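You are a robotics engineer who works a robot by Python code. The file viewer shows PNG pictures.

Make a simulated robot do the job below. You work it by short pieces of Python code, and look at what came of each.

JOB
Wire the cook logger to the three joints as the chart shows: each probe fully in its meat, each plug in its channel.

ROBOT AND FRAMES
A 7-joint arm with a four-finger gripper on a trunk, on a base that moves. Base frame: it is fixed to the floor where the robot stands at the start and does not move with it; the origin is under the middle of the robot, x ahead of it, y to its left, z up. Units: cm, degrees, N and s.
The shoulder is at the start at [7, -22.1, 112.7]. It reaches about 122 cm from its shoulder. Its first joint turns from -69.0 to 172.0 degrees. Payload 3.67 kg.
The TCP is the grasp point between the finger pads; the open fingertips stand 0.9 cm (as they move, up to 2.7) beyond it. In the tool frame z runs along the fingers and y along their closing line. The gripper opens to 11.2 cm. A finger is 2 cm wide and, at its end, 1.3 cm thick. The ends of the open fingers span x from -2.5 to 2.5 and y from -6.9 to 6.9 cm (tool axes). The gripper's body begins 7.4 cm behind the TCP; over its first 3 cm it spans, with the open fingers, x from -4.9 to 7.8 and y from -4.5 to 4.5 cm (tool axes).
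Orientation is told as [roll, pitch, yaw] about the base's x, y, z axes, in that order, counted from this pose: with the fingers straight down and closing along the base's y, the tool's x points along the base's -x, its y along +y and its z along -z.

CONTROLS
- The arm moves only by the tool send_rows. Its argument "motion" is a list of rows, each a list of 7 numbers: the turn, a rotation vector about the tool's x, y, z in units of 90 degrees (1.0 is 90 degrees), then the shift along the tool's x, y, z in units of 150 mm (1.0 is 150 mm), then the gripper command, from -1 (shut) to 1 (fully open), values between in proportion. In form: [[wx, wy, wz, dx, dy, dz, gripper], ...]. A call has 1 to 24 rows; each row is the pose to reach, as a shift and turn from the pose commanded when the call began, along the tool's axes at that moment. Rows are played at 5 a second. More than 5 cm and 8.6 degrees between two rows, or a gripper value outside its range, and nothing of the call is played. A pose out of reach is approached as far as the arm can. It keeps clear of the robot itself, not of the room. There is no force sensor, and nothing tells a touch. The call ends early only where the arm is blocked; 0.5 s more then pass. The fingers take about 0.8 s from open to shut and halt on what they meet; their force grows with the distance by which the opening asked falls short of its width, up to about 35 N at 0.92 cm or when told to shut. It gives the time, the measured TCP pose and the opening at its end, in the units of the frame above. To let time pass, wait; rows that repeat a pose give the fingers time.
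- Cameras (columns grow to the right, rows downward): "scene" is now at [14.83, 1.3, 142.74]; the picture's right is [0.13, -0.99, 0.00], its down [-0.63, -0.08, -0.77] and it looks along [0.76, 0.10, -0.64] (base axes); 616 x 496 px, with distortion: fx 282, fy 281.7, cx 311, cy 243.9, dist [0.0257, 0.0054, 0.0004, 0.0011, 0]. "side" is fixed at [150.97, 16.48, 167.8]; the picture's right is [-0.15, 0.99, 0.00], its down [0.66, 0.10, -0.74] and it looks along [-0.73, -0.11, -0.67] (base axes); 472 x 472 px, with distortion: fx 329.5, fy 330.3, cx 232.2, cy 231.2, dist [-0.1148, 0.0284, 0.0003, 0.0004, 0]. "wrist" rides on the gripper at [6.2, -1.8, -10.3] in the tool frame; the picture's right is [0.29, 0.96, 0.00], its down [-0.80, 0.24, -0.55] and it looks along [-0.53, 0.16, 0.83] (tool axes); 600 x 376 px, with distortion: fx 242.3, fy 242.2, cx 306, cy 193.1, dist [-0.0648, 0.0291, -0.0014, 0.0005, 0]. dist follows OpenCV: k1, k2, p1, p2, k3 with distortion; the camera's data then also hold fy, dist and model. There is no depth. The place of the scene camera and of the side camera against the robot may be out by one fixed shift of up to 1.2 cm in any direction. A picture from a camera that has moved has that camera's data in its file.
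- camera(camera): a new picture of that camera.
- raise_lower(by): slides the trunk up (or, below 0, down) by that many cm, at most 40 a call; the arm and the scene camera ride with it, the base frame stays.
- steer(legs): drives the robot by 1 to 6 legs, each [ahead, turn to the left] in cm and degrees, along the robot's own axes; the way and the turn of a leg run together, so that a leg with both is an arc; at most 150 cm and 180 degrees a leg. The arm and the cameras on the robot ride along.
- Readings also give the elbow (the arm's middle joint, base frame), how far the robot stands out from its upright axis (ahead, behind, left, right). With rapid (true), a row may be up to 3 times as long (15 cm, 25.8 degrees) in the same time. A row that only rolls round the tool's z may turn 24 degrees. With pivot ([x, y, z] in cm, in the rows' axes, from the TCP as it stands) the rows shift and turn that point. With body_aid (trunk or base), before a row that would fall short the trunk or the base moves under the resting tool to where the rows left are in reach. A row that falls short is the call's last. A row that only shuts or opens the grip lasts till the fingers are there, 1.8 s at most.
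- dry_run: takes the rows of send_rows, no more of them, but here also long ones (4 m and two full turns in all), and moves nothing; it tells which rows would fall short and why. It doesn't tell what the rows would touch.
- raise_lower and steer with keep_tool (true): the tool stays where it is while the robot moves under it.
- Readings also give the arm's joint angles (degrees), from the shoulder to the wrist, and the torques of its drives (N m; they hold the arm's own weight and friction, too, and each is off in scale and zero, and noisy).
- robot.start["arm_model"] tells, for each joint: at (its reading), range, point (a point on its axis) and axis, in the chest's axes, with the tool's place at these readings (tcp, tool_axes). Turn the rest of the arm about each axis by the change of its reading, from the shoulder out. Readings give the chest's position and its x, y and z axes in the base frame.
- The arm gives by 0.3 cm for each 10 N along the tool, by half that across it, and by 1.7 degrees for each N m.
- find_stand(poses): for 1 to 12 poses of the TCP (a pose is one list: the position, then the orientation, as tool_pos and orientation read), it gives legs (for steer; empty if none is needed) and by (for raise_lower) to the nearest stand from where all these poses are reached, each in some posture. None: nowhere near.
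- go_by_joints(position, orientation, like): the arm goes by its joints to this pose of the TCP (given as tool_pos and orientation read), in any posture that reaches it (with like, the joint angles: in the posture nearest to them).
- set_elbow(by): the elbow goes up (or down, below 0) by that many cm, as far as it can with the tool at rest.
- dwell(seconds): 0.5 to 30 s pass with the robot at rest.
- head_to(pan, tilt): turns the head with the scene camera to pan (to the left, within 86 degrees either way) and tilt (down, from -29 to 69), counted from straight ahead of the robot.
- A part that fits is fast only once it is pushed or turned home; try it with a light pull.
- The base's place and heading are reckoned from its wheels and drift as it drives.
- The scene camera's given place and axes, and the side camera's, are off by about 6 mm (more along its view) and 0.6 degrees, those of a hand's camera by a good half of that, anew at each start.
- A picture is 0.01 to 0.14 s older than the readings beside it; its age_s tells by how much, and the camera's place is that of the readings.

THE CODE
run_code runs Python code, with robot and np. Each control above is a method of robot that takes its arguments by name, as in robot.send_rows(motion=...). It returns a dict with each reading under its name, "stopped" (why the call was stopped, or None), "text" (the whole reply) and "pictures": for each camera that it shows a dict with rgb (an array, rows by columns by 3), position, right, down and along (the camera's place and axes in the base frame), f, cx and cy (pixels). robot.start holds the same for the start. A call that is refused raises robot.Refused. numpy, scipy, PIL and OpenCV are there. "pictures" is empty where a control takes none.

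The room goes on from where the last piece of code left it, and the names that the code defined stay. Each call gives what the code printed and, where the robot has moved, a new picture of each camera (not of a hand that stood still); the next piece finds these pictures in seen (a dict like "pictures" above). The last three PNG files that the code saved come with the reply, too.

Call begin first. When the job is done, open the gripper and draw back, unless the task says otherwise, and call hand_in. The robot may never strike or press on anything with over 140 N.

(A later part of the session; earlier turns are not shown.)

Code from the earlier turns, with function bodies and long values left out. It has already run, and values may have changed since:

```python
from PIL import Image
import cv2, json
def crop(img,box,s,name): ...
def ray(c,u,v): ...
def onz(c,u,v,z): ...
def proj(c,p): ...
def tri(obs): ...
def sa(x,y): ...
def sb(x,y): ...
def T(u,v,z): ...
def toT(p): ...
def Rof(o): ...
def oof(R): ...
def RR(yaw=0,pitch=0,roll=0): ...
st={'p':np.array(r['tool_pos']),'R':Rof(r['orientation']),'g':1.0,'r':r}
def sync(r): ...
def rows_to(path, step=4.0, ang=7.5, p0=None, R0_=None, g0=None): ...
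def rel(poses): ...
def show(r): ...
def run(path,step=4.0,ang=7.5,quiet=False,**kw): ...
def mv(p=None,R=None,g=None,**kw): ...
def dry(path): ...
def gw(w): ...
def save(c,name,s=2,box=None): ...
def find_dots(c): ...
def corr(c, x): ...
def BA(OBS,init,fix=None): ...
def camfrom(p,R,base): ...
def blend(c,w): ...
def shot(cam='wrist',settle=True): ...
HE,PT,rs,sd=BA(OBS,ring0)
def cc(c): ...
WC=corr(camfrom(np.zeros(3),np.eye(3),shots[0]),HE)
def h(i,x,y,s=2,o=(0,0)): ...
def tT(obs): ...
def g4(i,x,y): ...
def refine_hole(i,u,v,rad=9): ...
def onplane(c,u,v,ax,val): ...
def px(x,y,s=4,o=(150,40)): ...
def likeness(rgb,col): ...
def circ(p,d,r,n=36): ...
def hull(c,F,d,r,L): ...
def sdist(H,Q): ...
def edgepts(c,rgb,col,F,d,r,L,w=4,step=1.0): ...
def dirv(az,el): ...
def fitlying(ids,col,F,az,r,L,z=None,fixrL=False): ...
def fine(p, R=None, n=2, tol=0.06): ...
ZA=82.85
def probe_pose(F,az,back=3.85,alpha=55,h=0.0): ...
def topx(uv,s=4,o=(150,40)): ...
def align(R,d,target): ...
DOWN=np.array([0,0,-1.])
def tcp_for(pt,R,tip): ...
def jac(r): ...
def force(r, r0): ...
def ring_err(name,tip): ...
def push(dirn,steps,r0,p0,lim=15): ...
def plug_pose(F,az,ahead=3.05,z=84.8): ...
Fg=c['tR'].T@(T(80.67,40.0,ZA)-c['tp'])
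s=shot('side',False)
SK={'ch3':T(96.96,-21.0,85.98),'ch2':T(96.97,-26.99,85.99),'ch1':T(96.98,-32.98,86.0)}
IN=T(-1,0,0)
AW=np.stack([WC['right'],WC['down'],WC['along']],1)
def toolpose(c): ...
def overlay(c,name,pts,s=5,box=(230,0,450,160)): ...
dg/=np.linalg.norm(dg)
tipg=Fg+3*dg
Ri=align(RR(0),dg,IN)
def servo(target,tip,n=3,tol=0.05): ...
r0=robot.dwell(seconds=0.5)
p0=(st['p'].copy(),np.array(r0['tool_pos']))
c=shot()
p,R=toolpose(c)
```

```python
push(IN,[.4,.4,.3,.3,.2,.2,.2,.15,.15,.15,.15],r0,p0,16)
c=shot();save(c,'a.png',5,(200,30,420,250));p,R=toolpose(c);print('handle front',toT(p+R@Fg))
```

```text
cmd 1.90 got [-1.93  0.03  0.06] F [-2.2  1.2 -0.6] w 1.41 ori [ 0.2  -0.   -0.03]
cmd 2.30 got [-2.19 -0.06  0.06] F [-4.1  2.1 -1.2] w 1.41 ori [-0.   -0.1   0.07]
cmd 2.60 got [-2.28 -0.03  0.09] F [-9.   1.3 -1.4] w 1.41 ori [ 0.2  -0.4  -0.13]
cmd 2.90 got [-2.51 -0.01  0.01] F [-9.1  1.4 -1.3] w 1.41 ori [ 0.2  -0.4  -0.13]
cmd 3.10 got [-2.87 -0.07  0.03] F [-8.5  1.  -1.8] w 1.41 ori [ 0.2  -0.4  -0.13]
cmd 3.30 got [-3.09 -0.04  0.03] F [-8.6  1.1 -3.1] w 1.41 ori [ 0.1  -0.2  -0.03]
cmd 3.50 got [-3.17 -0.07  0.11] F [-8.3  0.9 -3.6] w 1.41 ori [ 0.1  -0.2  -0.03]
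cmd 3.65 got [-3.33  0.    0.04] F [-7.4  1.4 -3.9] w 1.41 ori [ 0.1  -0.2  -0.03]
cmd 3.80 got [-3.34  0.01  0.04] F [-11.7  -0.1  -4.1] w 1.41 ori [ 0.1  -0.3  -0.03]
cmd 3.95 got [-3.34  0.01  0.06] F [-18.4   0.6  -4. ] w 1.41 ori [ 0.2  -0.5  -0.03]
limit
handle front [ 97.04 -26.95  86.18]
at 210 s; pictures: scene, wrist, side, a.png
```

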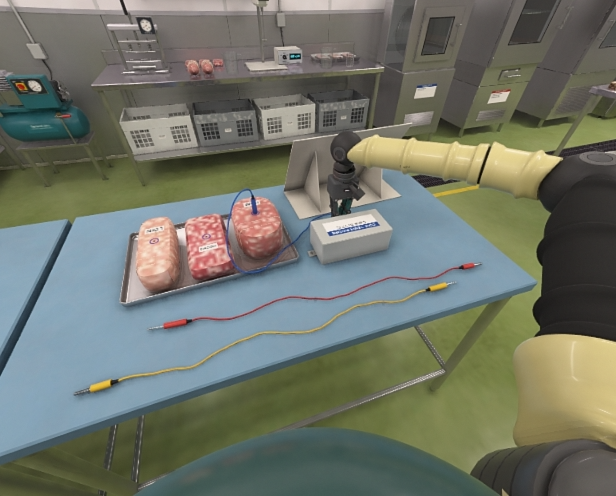

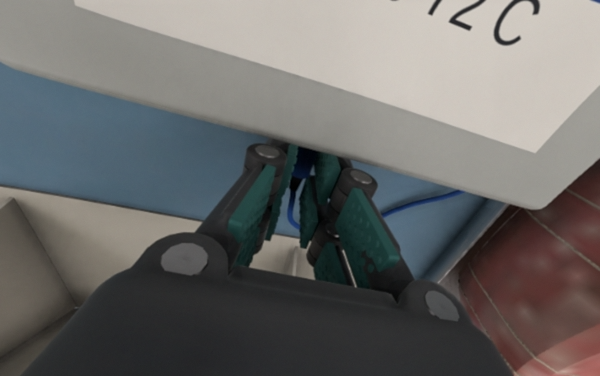

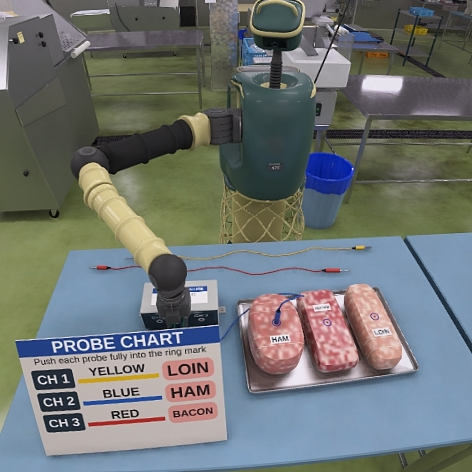

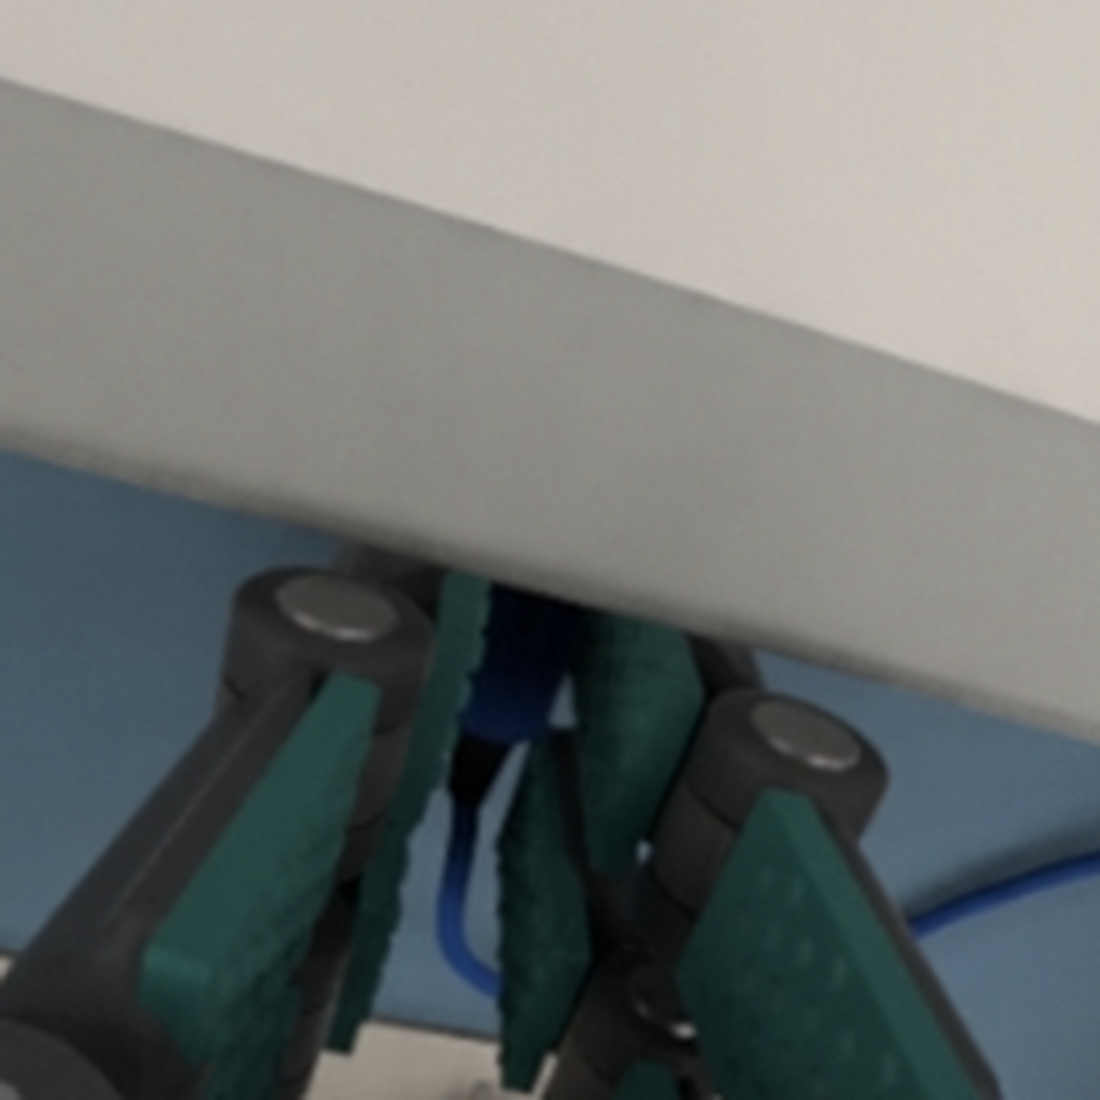

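```python
push(-IN,[.3,.2,.12],r0,p0,20)
push(IN,[.3,.22],r0,p0,20)
push(-IN,[.3],r0,p0,20)
mv(g=gw(3.2));robot.dwell(seconds=0.5)
mv(st['p']+[0,0,3.5]-IN*0.8,step=1)
mv(T(105,-27,92.5),step=1.5)
c=shot();save(c,'a.png',5,(200,0,420,220))
```

```text
cmd -3.65 got [-3.34  0.01  0.04] F [-8.7  0.3 -3.2] w 1.41 ori [ 0.2  -0.2  -0.03]
cmd -3.45 got [-3.32  0.02  0.02] F [-4.3  2.7 -3.6] w 1.41 ori [ 0.1  -0.    0.07]
cmd -3.33 got [-3.32  0.02  0.01] F [-0.5  2.9 -2.4] w 1.41 ori [0.1  0.1  0.07]
cmd 3.63 got [-3.34  0.01  0.04] F [-8.9 -0.7 -3.2] w 1.41 ori [ 0.1  -0.2  -0.03]
cmd 3.85 got [-3.34 -0.    0.05] F [-16.1  -0.9  -2.1] w 1.41 ori [ 0.3  -0.4   0.07]
cmd -3.55 got [-3.34  0.01  0.04] F [-9.3  0.5 -1.9] w 1.41 ori [ 0.2  -0.3  -0.03]
t 216.3 T [ 99.76 -27.    88.08] ori [ 0.   0.1 -0.1] err [-0.07 -0.03 -0.16] aerr [0.   0.1  0.07] w 3.14 stop None 
  q [98.0, 53.8, 76.4, 93.4, 94.3, 82.7, -141.1] elb [ 60.48 -54.02 116.12]
t 218.1 T [100.63 -27.06  91.69] ori [ 0.   0.1 -0.1] err [-0.01 -0.09 -0.05] aerr [0.   0.1  0.07] w 3.14 stop None 
  q [100.2, 53.2, 77.0, 92.2, 96.0, 85.2, -141.8] elb [ 60.53 -53.68 117.64]
t 219.2 T [105.06 -26.89  92.31] ori [ 0.   0.2 -0.1] err [ 0.06  0.11 -0.19] aerr [0.   0.2  0.07] w 3.14 stop None 
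  q [99.3, 48.9, 78.1, 84.3, 96.6, 86.0, -145.4] elb [ 63.71 -50.79 117.54]
at 220 s; pictures: scene, wrist, side, a.png
```

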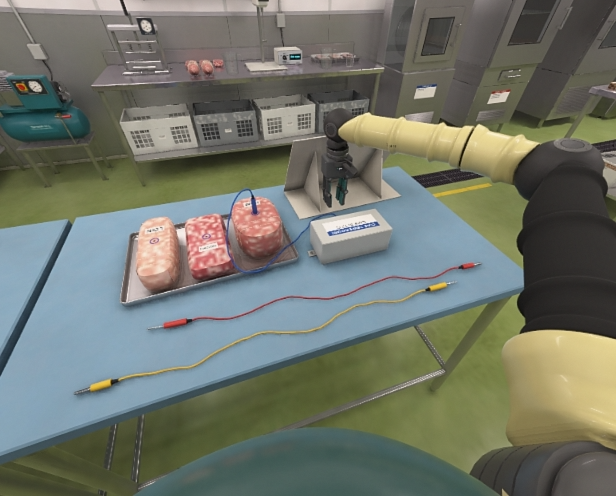

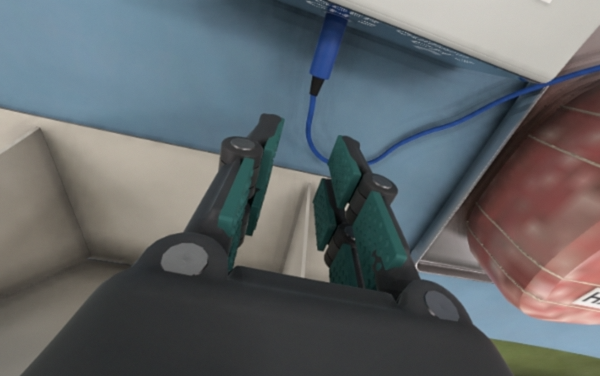

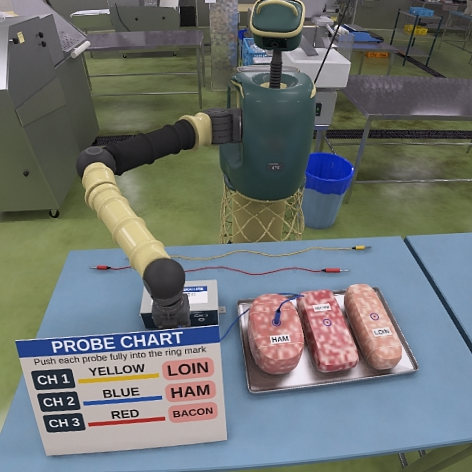

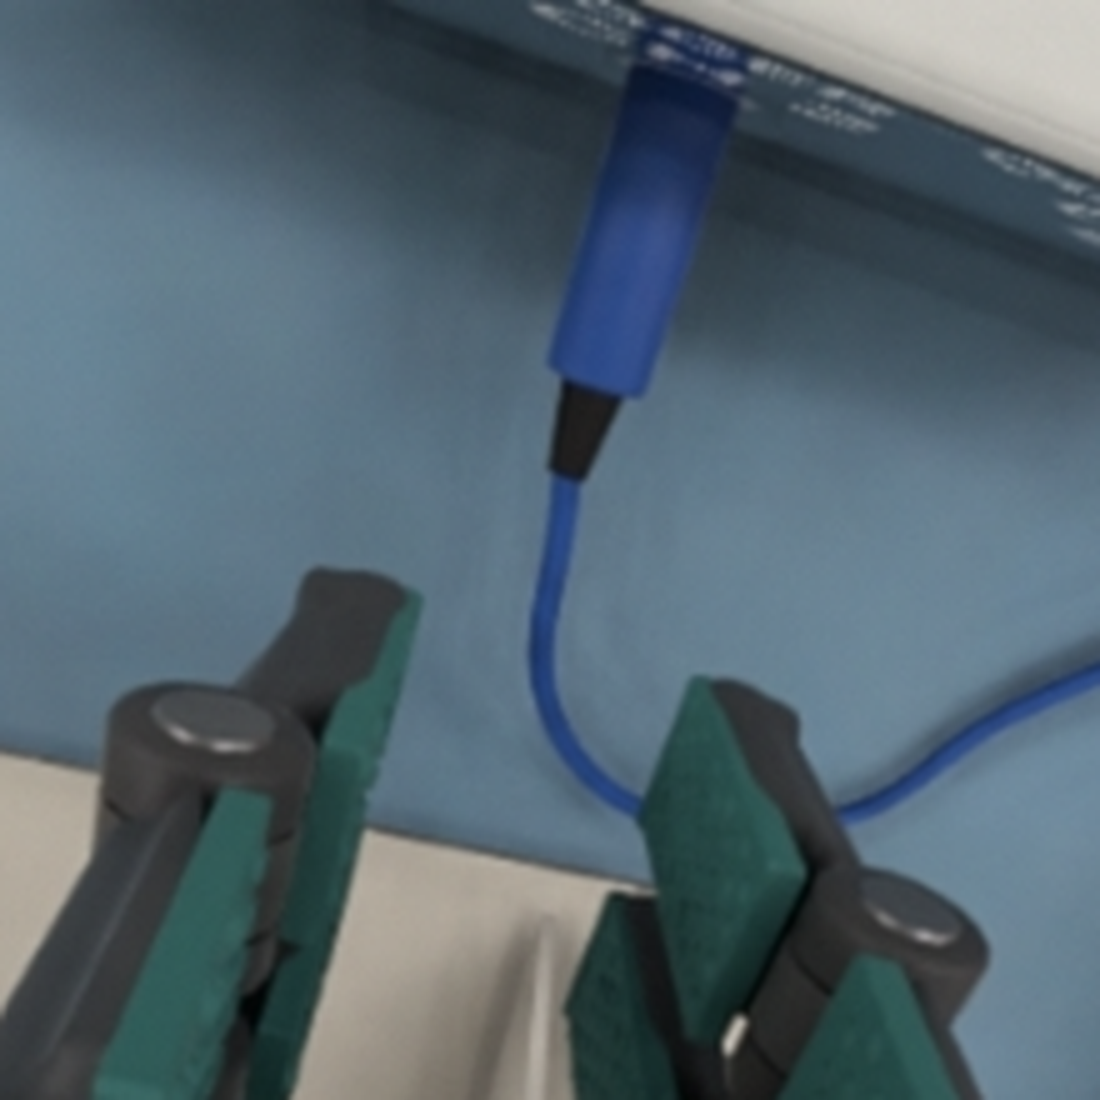

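```python
robot.head_to(pan=0,tilt=42)
run([(T(101,-27,100),None,gw(2.8)),(T(80,-20,104),RR(-20),None),(T(77,10,102),RR(-94,20),None)])
p,R=probe_pose([78.31,26.08],86)
mv(p+[0,0,9],R);c=shot();a=c['id']
mv(p+[0,0,3],R,step=2);c=shot();save(c,'a.png',4,(150,40,450,300))
print(fitlying([a,a+1],'red',[78.31,26.08,ZA],86,.69,5.0,z=ZA,fixrL=True))
print(fitlying([2,3,4,a,a+1],'red',[78.31,26.08,ZA],86,.69,5.0,z=ZA,fixrL=True))
Rb=RR(-70,-35)
print(dry([(p,R,None),(p+[0,0,12],R,None),(T(88,16,102),RR(-80,0),None),(T(100.5,17,100),Rb,None),(T(100.5,17,92.5),Rb,None)]))
```

```text
t 225.7 T [ 77.12  10.07 102.03] ori [  0.1  20.1 -93.5] err [0.12 0.07 0.03] aerr [ 0.09 -0.1   0.47] w 2.79 stop None 
  q [110.1, 39.9, 80.8, 124.4, 106.2, 64.6, -4.2] elb [ 66.84 -44.51 126.33]
t 227.3 T [77.95 21.42 94.57] ori [ -0.4  55.1 -94.1] err [-0.05 -0.14 -0.05] aerr [0.12 0.22 0.23] w 2.79 stop None 
  q [90.6, 38.9, 82.1, 124.7, 87.0, 28.5, -0.8] elb [ 69.71 -43.64 112.69]
t 228.9 T [78.18 21.5  88.57] ori [ -0.6  55.2 -94. ] err [ 0.19 -0.05 -0.05] aerr [0.22 0.33 0.49] w 2.79 stop None 
  q [86.8, 38.1, 78.7, 123.0, 81.7, 25.1, -1.0] elb [ 70.04 -43.11 109.81]
(array([78.27, 26.05, 82.85, 85.98,  0.67,  5.  ]), 0.6952025808305182, [125, 160])
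(array([78.29, 26.07, 82.81, 85.93,  0.67,  4.97]), 0.8344005025932444, [114, 102, 133, 124, 159])
every row is in reach
at 229 s; pictures: scene, wrist, side, a.png
```

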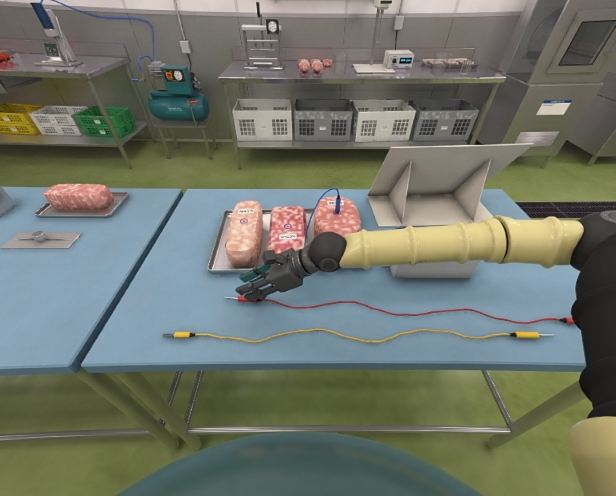

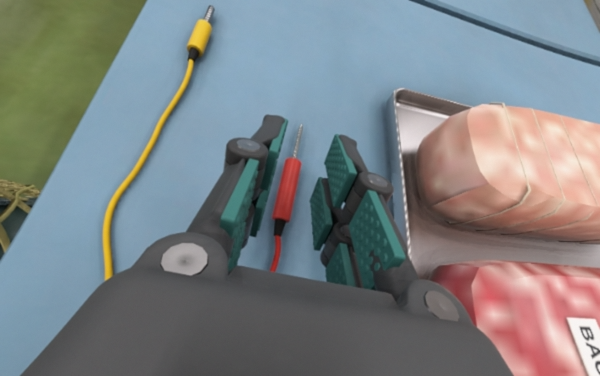

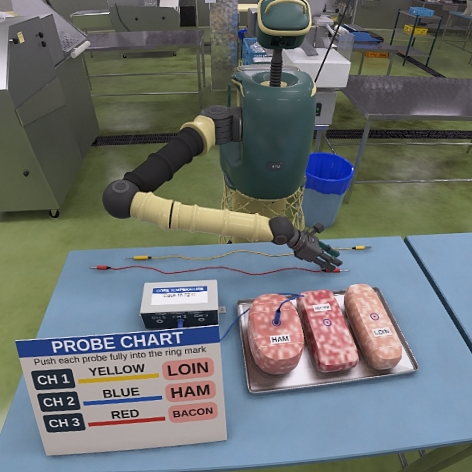

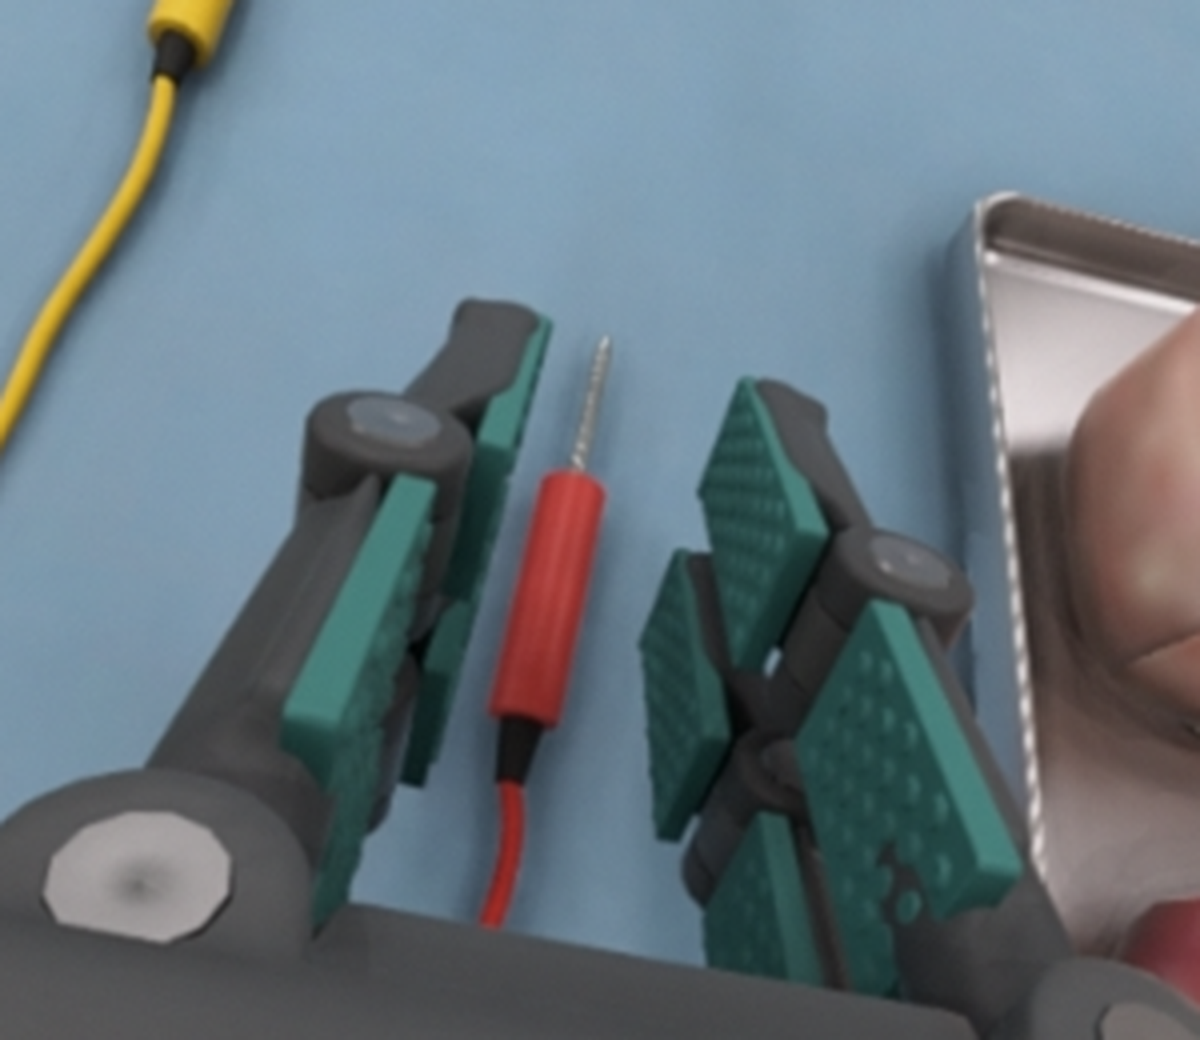

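```python
def grab_probe(F,az,col):
    p,R=probe_pose(F,az)
    mv(p+[0,0,0.8],R,step=1.2,quiet=True);r0=robot.dwell(seconds=0.5)
    e=p+[0,0,0.8]-np.array(r0['tool_pos']);e[2]=0;print('e',toT(e))
    q=p+e*0.8
    for dz in [0.4,0.2,0.05,-0.1,-0.25]:
        mv(q+[0,0,dz],quiet=True);r=robot.dwell(seconds=0.5);f=force(r,r0)
        print(dz,toT(np.array(r['tool_pos'])-p),f.round(1))
        if f[2]<-2.0 and dz<0.1: break
    c=shot();print(fitlying([c['id']],col,[F[0],F[1],ZA],az,.68,5.0,z=ZA,fixrL=True))
    mv(g=gw(1.8),quiet=True);mv(g=gw(0.5))
    c=shot();pp,RRr=toolpose(c)
    Fg=RRr.T@(T(F[0],F[1],ZA)-pp);dg=RRr.T@dirv(az,0);print(Fg,dg)
    mv(st['p']+[0,0,2],step=0.7)
    c=shot();save(c,'a.png',4,(150,40,450,300))
    print(topx(proj(WC,Fg+4*dg)),topx(proj(WC,Fg)),topx(proj(WC,Fg-5*dg)))
    return Fg,dg
Fg,dg=grab_probe([78.28,26.06],86,'red')
```

```text
e [-0.18 -0.    0.  ]
0.4 [-0.17 -0.14  0.38] [ 0.1 -0.2 -0.6]
0.2 [ 0.04 -0.04  0.19] [-0.2 -0.5 -0.3]
0.05 [-0.1  -0.02 -0.02] [-0.8 -2.3 -3. ]
(array([78.33, 26.18, 82.85, 86.07,  0.65,  5.  ]), 0.9709937140351844, [181])
t 235.4 T [77.89 21.49 85.58] ori [ -0.1  55.3 -93.7] err [ 0.07 -0.05 -0.09] aerr [0.3  0.04 0.38] w 1.4 stop None 
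  q [85.7, 38.2, 77.6, 123.0, 79.1, 24.2, -0.3] elb [ 70.05 -43.04 107.96]
[0.32 0.11 5.35] [0.57 0.01 0.82]
t 236.8 T [77.65 21.47 87.55] ori [  0.   55.1 -93.7] err [-0.16 -0.07 -0.12] aerr [ 0.1  -0.01  0.3 ] w 1.4 stop None 
  q [87.3, 38.3, 78.2, 123.7, 80.5, 24.9, 0.2] elb [ 70.01 -43.59 108.97]
[649.6  241.33] [613.79 410.59] [558.6  673.49]
at 237 s; pictures: scene, wrist, side, a.png
```

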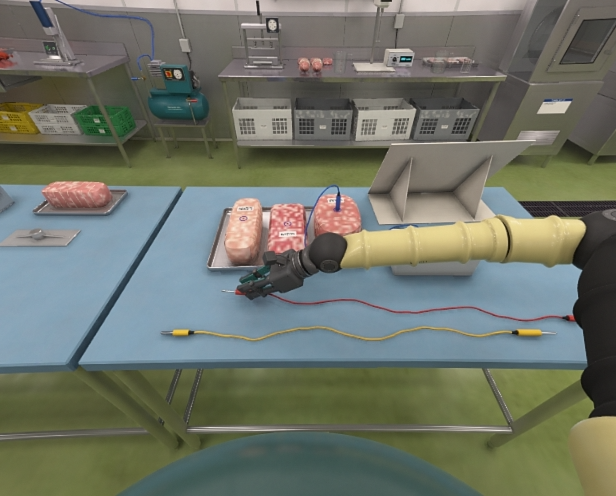

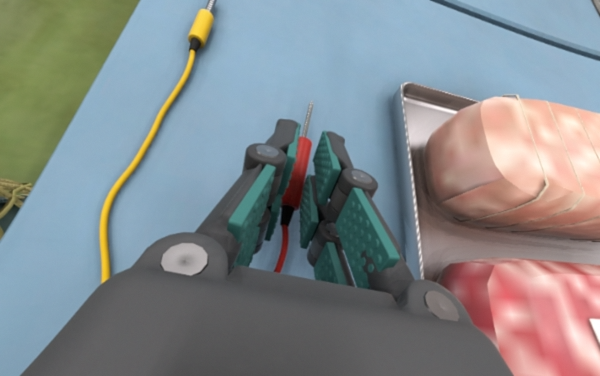

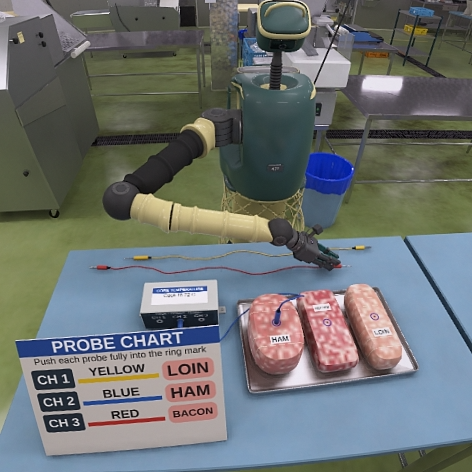

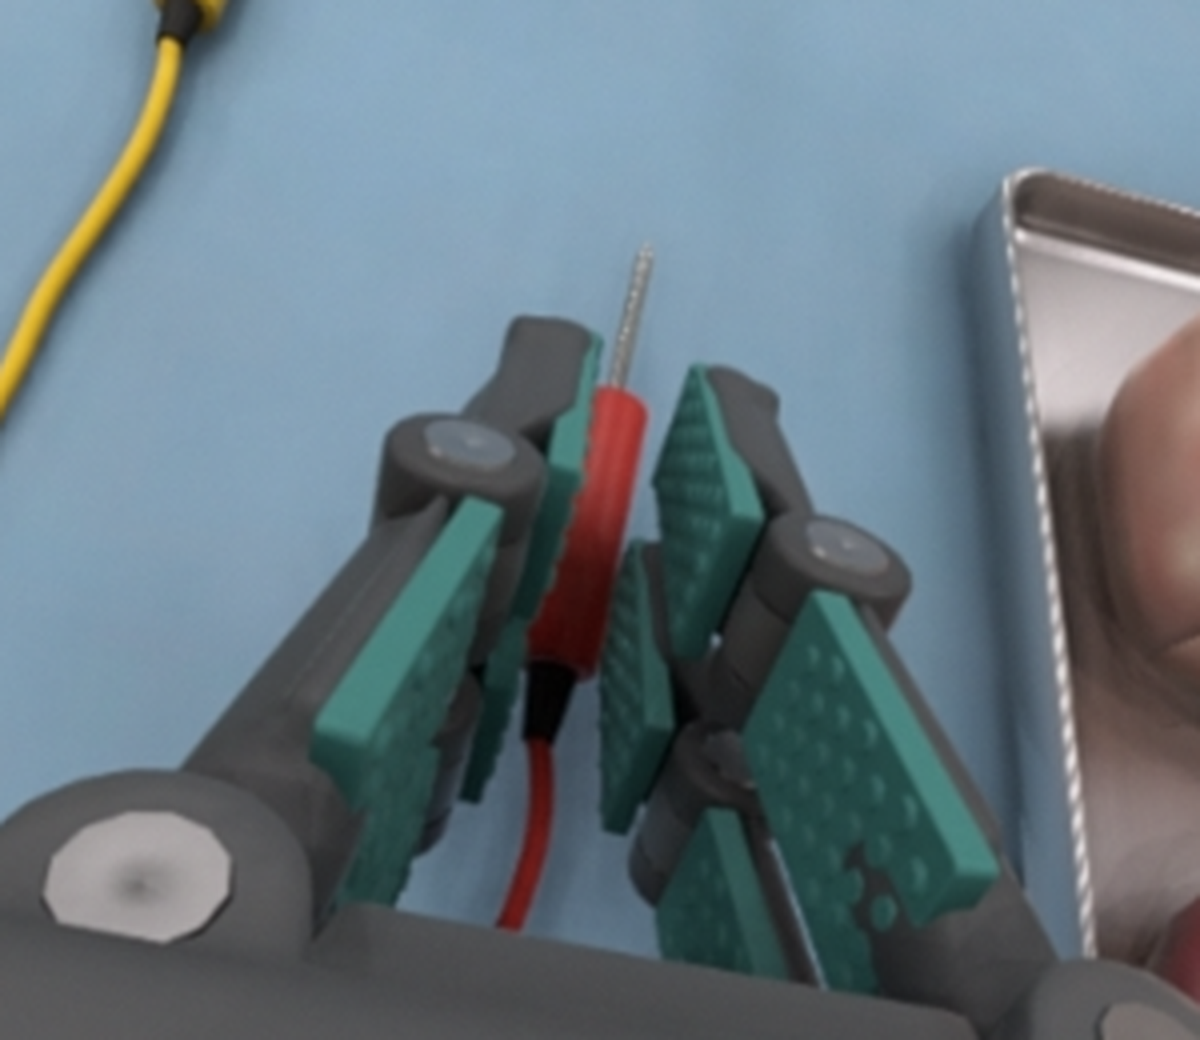

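```python
Fg=np.array([0.35,0.07,5.40]);dg=np.array([0.572,0.011,0.82]);dg/=np.linalg.norm(dg);tipg=Fg+3.97*dg
print(topx(proj(WC,tipg)))
Ri=align(RR(-75,-35),dg,DOWN)
run([(T(78,19,93),None,None),(T(79,15,100),RR(-88,10),None),(tcp_for(T(82,13.5,93.5),Ri,tipg),Ri,None),(tcp_for(T(92,14.3,92.5),Ri,tipg),Ri,None)],step=1.5,ang=4)
s=shot('scene');save(s,'a.png',3,(176,130,616,380))
```

```text
[648.8 239.8]
t 245.4 T [ 91.33  17.   101.06] ori [ -1.  -35.  -74.2] err [ 0.08  0.   -0.04] aerr [-0.15  0.15  0.23] w 1.4 stop None 
  q [120.1, 2.3, 62.0, 91.2, 105.7, 97.4, -28.8] elb [ 73.28 -13.01 136.47]
at 246 s; pictures: scene, wrist, side, a.png
```

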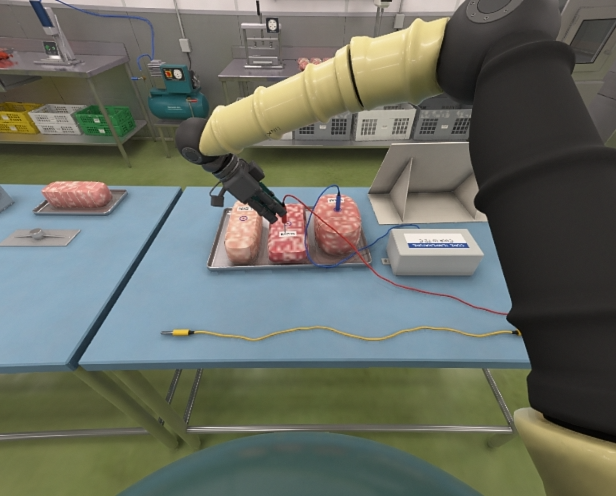

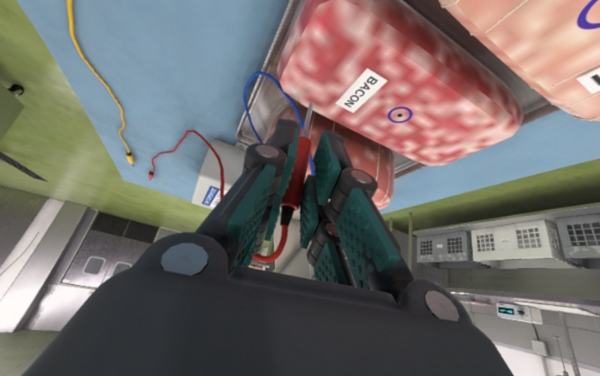

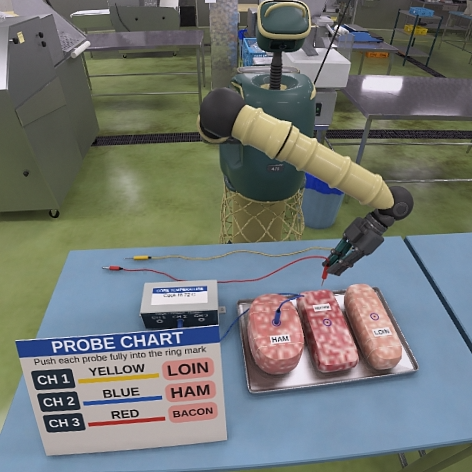

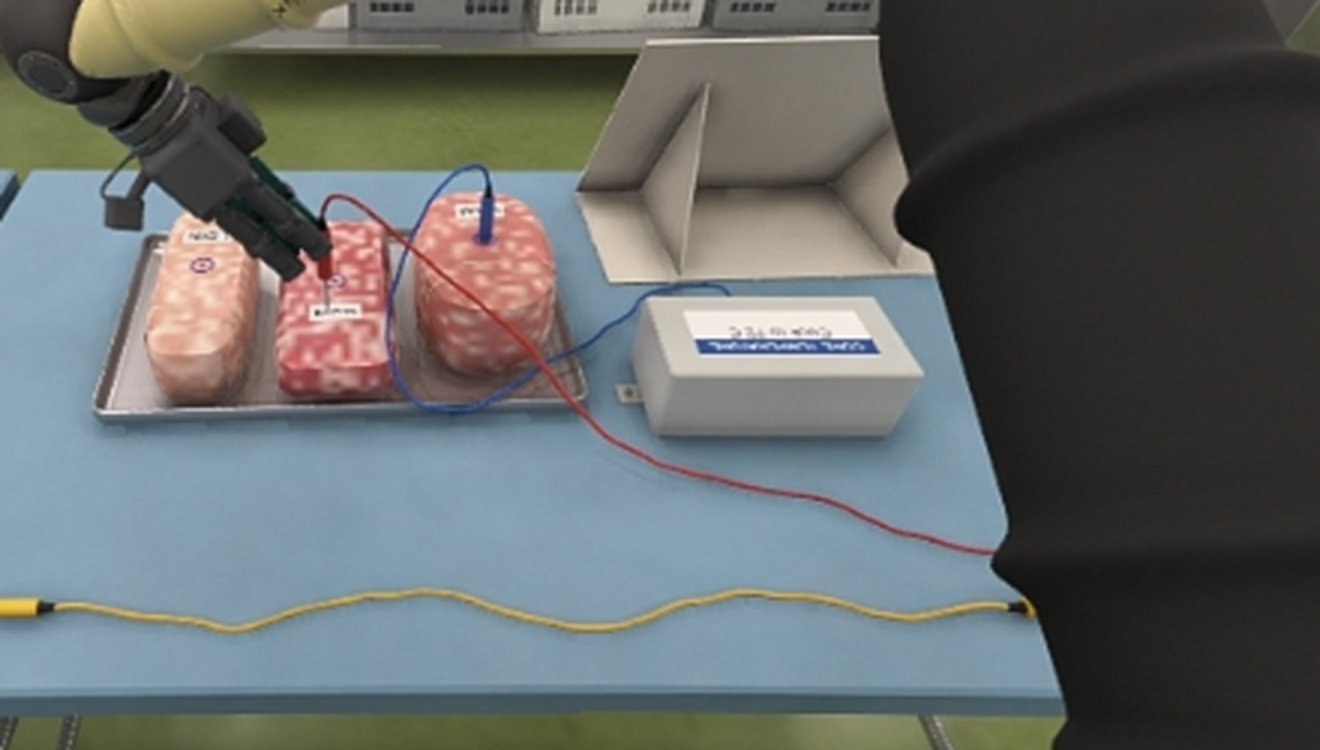

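```python
bac=PT['bacon']
run([(tcp_for(bac+[0,0,3.2],Ri,tipg),Ri,None),(tcp_for(bac+[0,0,2],Ri,tipg),Ri,None)],step=1.2)
for hgt in(1.3,1.3):
    e,c=ring_err('bacon',tipg);print('ring - tip',toT(e))
    mv(st['p']+e+[0,0,hgt],step=0.6,quiet=True)
e,c=ring_err('bacon',tipg);print('ring - tip',toT(e))
mv(st['p']+e*[.7,.7,1]+[0,0,0.5],step=0.4)
c=shot();save(c,'a.png',8,(255,55,375,165));print(topx(proj(WC,tipg),8,(255,55)),topx(proj(WC,tipg+0.5*dg),8,(255,55)))
s=shot('scene',False);save(s,'b.png',4,(176,130,476,330))
```

```text
t 248.7 T [100.83  17.08  98.79] ori [ -0.9 -35.  -74.1] err [-0.06  0.1  -0.13] aerr [-0.13  0.08  0.38] w 1.4 stop None 
  q [115.2, -0.8, 59.1, 76.7, 102.1, 96.5, -38.7] elb [ 74.9  -10.1  131.94]
ring - tip [ 0.05  0.05 -1.81]
ring - tip [ 0.05 -0.08 -1.41]
ring - tip [-0.08  0.03 -1.27]
t 252.1 T [101.02  16.92  97.36] ori [ -0.9 -35.  -74.3] err [ 0.08 -0.04 -0.17] aerr [-0.13  0.08  0.18] w 1.4 stop None 
  q [114.4, -0.9, 58.6, 76.7, 101.6, 95.9, -38.3] elb [ 75.04  -9.93 131.63]
[458.1 360.1] [466.51 322.09]
at 253 s; pictures: scene, wrist, side, a.png, b.png
```

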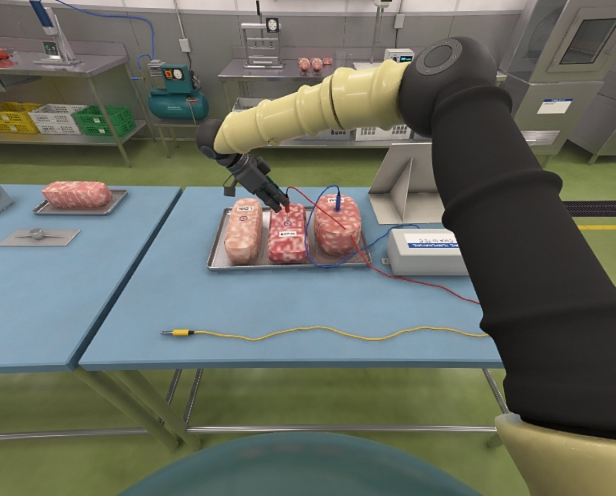

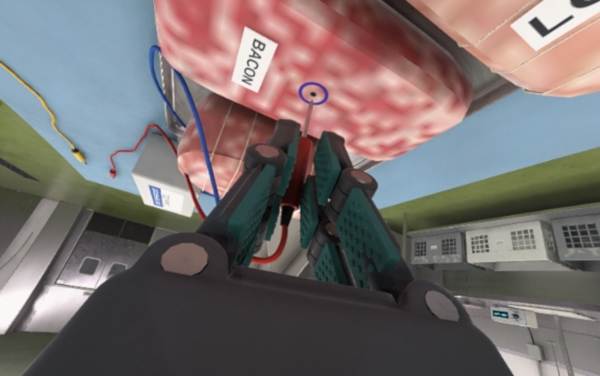

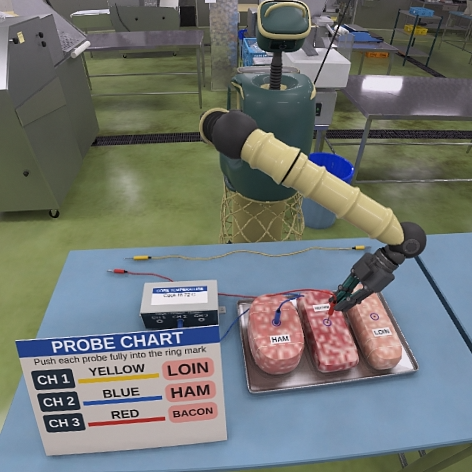

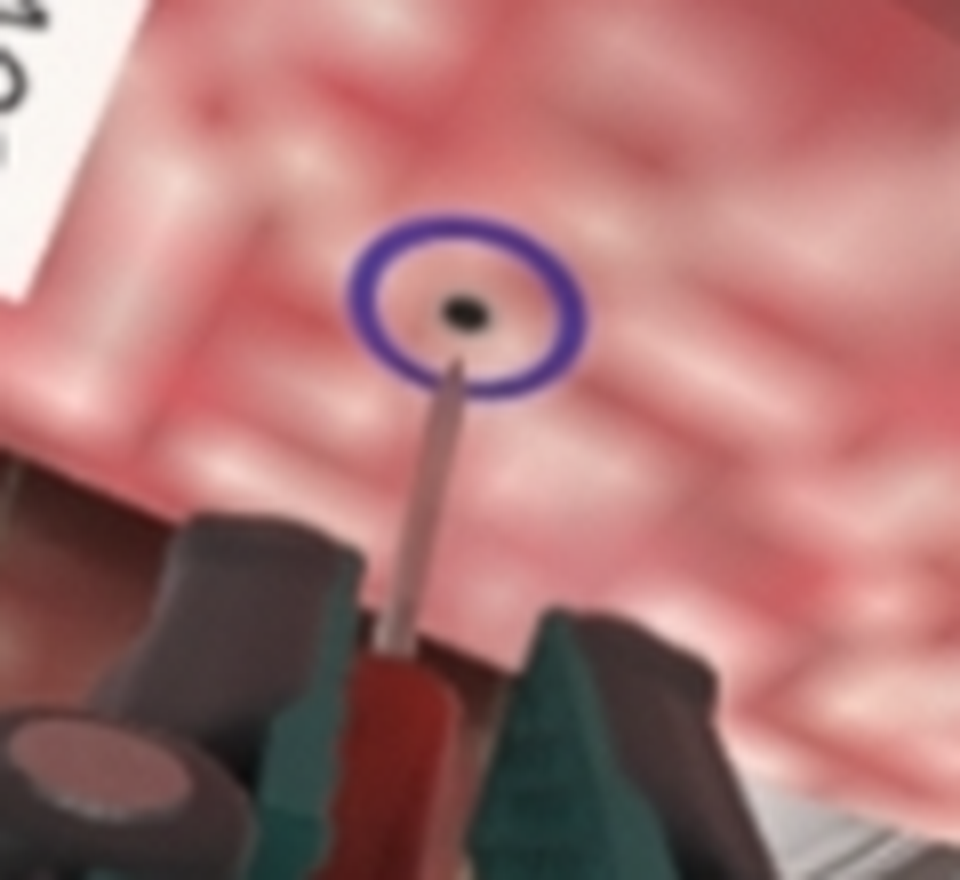

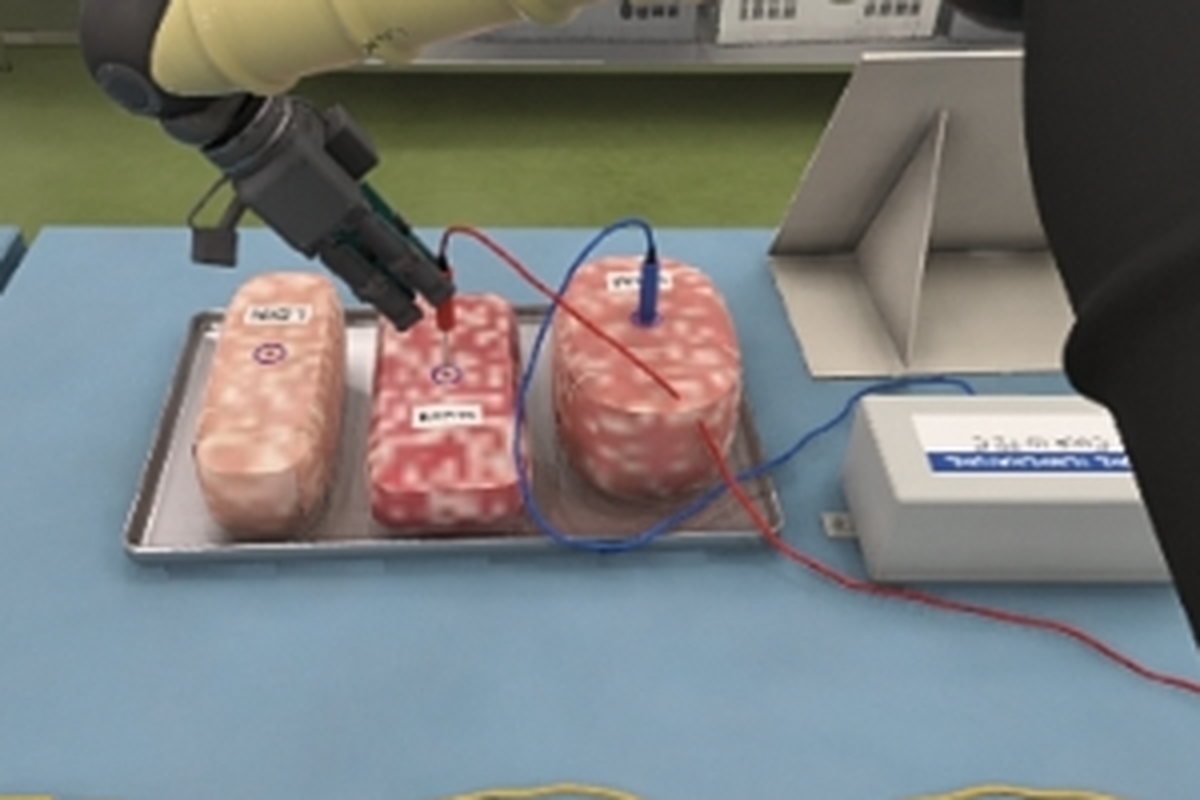

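```python
r0=robot.dwell(seconds=0.5);p0=(st['p'].copy(),np.array(r0['tool_pos']))
ok=push(DOWN,[.3,.3,.3,.4],r0,p0,9)
c=shot();save(c,'a.png',8,(255,55,375,165))
if ok:
    push(DOWN,[.6,.6,.6,.5,.4,.3,.2,.2,.15,.15,.15,.15],r0,p0,13)
    c=shot();save(c,'b.png',8,(255,85,375,195));p,R=toolpose(c);print('handle front',toT(p+R@Fg),toT(bac))
```

```text
cmd 0.30 got [-0.09  0.03 -0.29] F [ 0.5 -0.2 -0.2] w 1.4 ori [-0.15  0.15  0.13]
cmd 0.60 got [-0.08  0.16 -0.63] F [ 0.1  0.5 -0.3] w 1.4 ori [-0.13  0.08  0.18]
cmd 0.90 got [-0.18  0.14 -0.87] F [ 0.  -0.5 -0.2] w 1.4 ori [-0.13  0.08  0.18]
cmd 1.30 got [-0.04 -0.03 -1.31] F [ 0.4 -0.5  0.1] w 1.4 ori [-0.13  0.08  0.18]
cmd 1.90 got [-0.07  0.04 -1.85] F [ 0.7 -0.1  0. ] w 1.4 ori [-0.17  0.23  0.17]
cmd 2.50 got [-0.06  0.2  -2.35] F [ 1.   0.3 -1.4] w 1.4 ori [-0.06  0.18  0.13]
cmd 3.10 got [ 0.    0.1  -2.78] F [ 0.3 -1.  -5.2] w 1.4 ori [-0.3  -0.06  0.14]
cmd 3.60 got [-0.15  0.1  -3.28] F [ 0.7  1.1 -5.8] w 1.4 ori [-0.4  -0.08  0.24]
cmd 4.00 got [-0.12  0.09 -3.76] F [-0.1  0.7 -5.4] w 1.4 ori [-0.4  -0.08  0.24]
cmd 4.30 got [-0.09  0.19 -4.06] F [-0.3  0.4 -5.1] w 1.4 ori [-0.4  -0.08  0.24]
cmd 4.50 got [-0.07  0.24 -4.26] F [-0.3  0.3 -5.2] w 1.4 ori [-0.4  -0.08  0.24]
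cmd 4.70 got [-0.05  0.28 -4.34] F [ 2.4  0.5 -5.6] w 1.4 ori [-0.46  0.15  0.07]
cmd 4.85 got [-0.07  0.29 -4.5 ] F [ 1.3  1.3 -7.3] w 1.4 ori [-0.61 -0.06  0.18]
cmd 5.00 got [-0.09  0.29 -4.51] F [ -0.1  -0.7 -11. ] w 1.4 ori [-0.57 -0.22  0.3 ]
cmd 5.15 got [-0.1   0.29 -4.51] F [ -0.9  -0.7 -12.8] w 1.4 ori [-0.57 -0.22  0.3 ]
cmd 5.30 got [-0.11  0.3  -4.52] F [ -0.3  -0.4 -15.7] w 1.4 ori [-0.62 -0.4   0.31]
limit
handle front [101.72  14.41  88.26] [101.63  14.28  88.32]
at 272 s; pictures: scene, wrist, side, a.png, b.png
```

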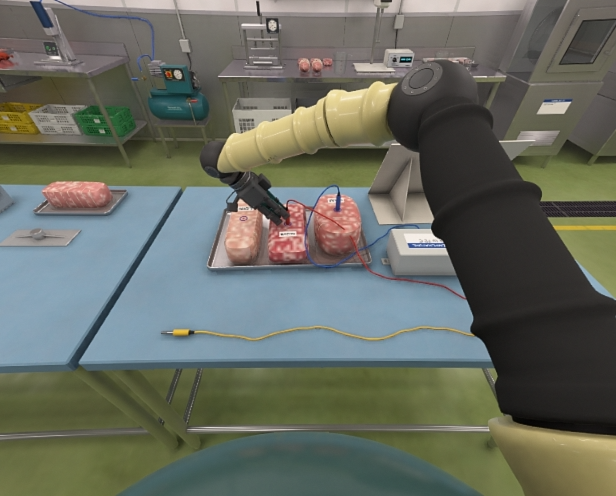

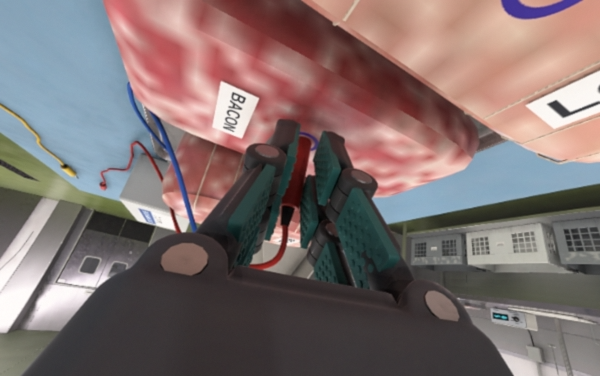

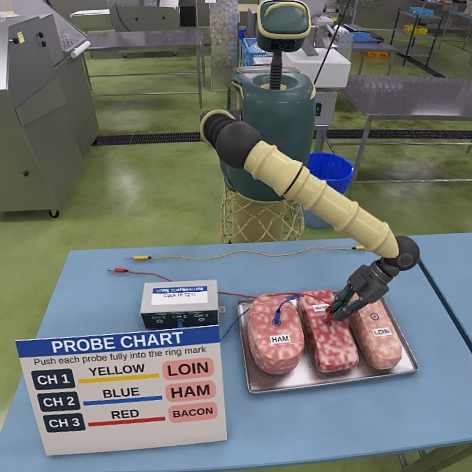

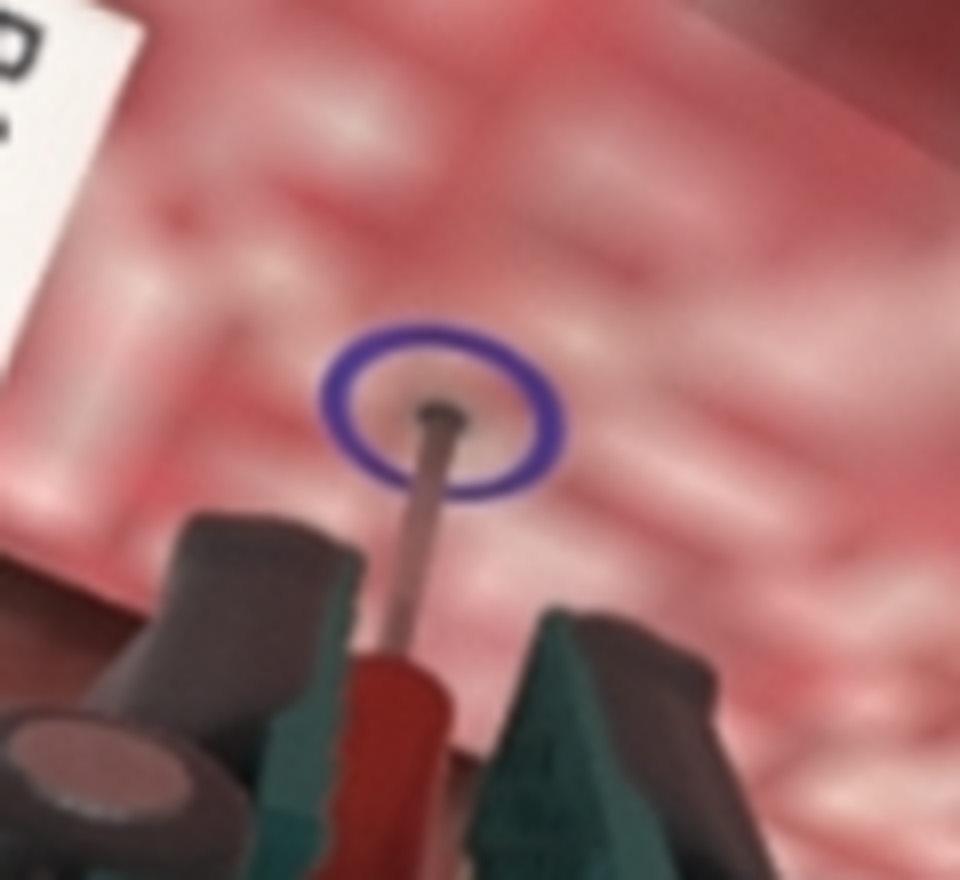

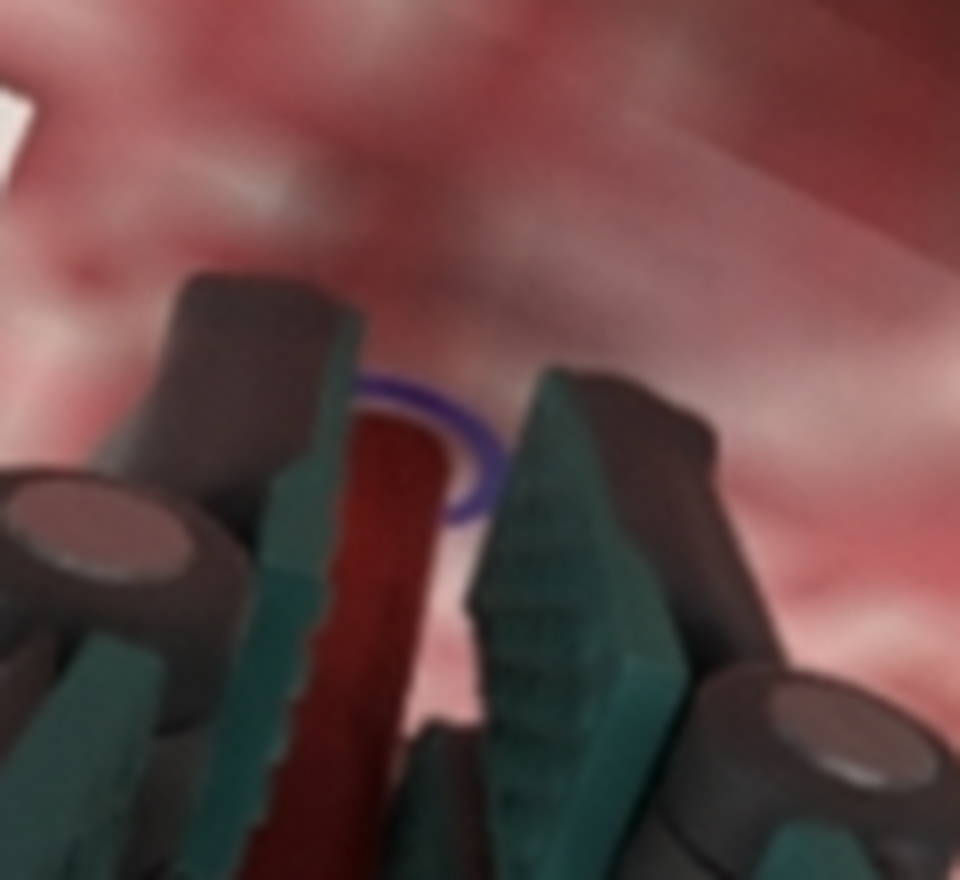

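```python
push(-DOWN,[.35,.25],r0,p0,18)
mv(g=gw(3.6));robot.dwell(seconds=0.5)
mv(st['p']-st['R'][:,2]*3+[0,0,0.3],step=1)
c=shot();save(c,'a.png',5,(200,40,400,240))
mv(st['p']-st['R'][:,2]*8,step=2)
run([(T(88,18,110),RR(-80,-10),None),(T(78,-10,110),RR(-90),None),(T(76,-42,98),RR(-90),gw(6))])
c=shot();save(c,'b.png',2)
```

```text
cmd -4.95 got [-0.11  0.29 -4.51] F [  0.   -1.1 -11.8] w 1.4 ori [-0.55 -0.29  0.26]
cmd -4.70 got [-0.06  0.26 -4.49] F [ 1.6 -0.7 -5.2] w 1.4 ori [-0.25  0.13  0.03]
t 274.1 T [100.84  16.92  92.65] ori [ -0.9 -34.7 -74.3] err [-0.1  -0.04 -0.18] aerr [0.16 0.16 0.18] w 3.58 stop None 
  q [111.6, -1.3, 57.2, 76.9, 100.1, 93.4, -36.5] elb [ 76.02  -9.82 129.4 ]
t 275.9 T [100.58  18.67  95.47] ori [ -0.8 -34.7 -74.4] err [ 0.07  0.04 -0.12] aerr [0.18 0.08 0.14] w 3.58 stop None 
  q [112.9, -2.5, 58.5, 75.6, 101.4, 95.2, -37.1] elb [ 75.55  -8.46 130.06]
t 277.6 T [ 99.34  23.29 101.99] ori [ -0.8 -34.7 -74.4] err [-0.06  0.22 -0.16] aerr [0.18 0.08 0.14] w 3.58 stop None 
  q [116.0, -5.9, 61.7, 71.7, 104.6, 99.8, -38.8] elb [ 74.13  -5.35 132.97]
t 282.9 T [ 76.   -42.04  97.9 ] ori [ -0.1   0.  -90. ] err [-0.   -0.04 -0.1 ] aerr [-0.   0.1 -0. ] w 5.99 stop None 
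  q [128.1, 85.0, 60.1, 119.3, 96.7, 95.6, -56.2] elb [ 34.18 -65.76 115.21]
at 283 s; pictures: scene, wrist, side, a.png, b.png
```

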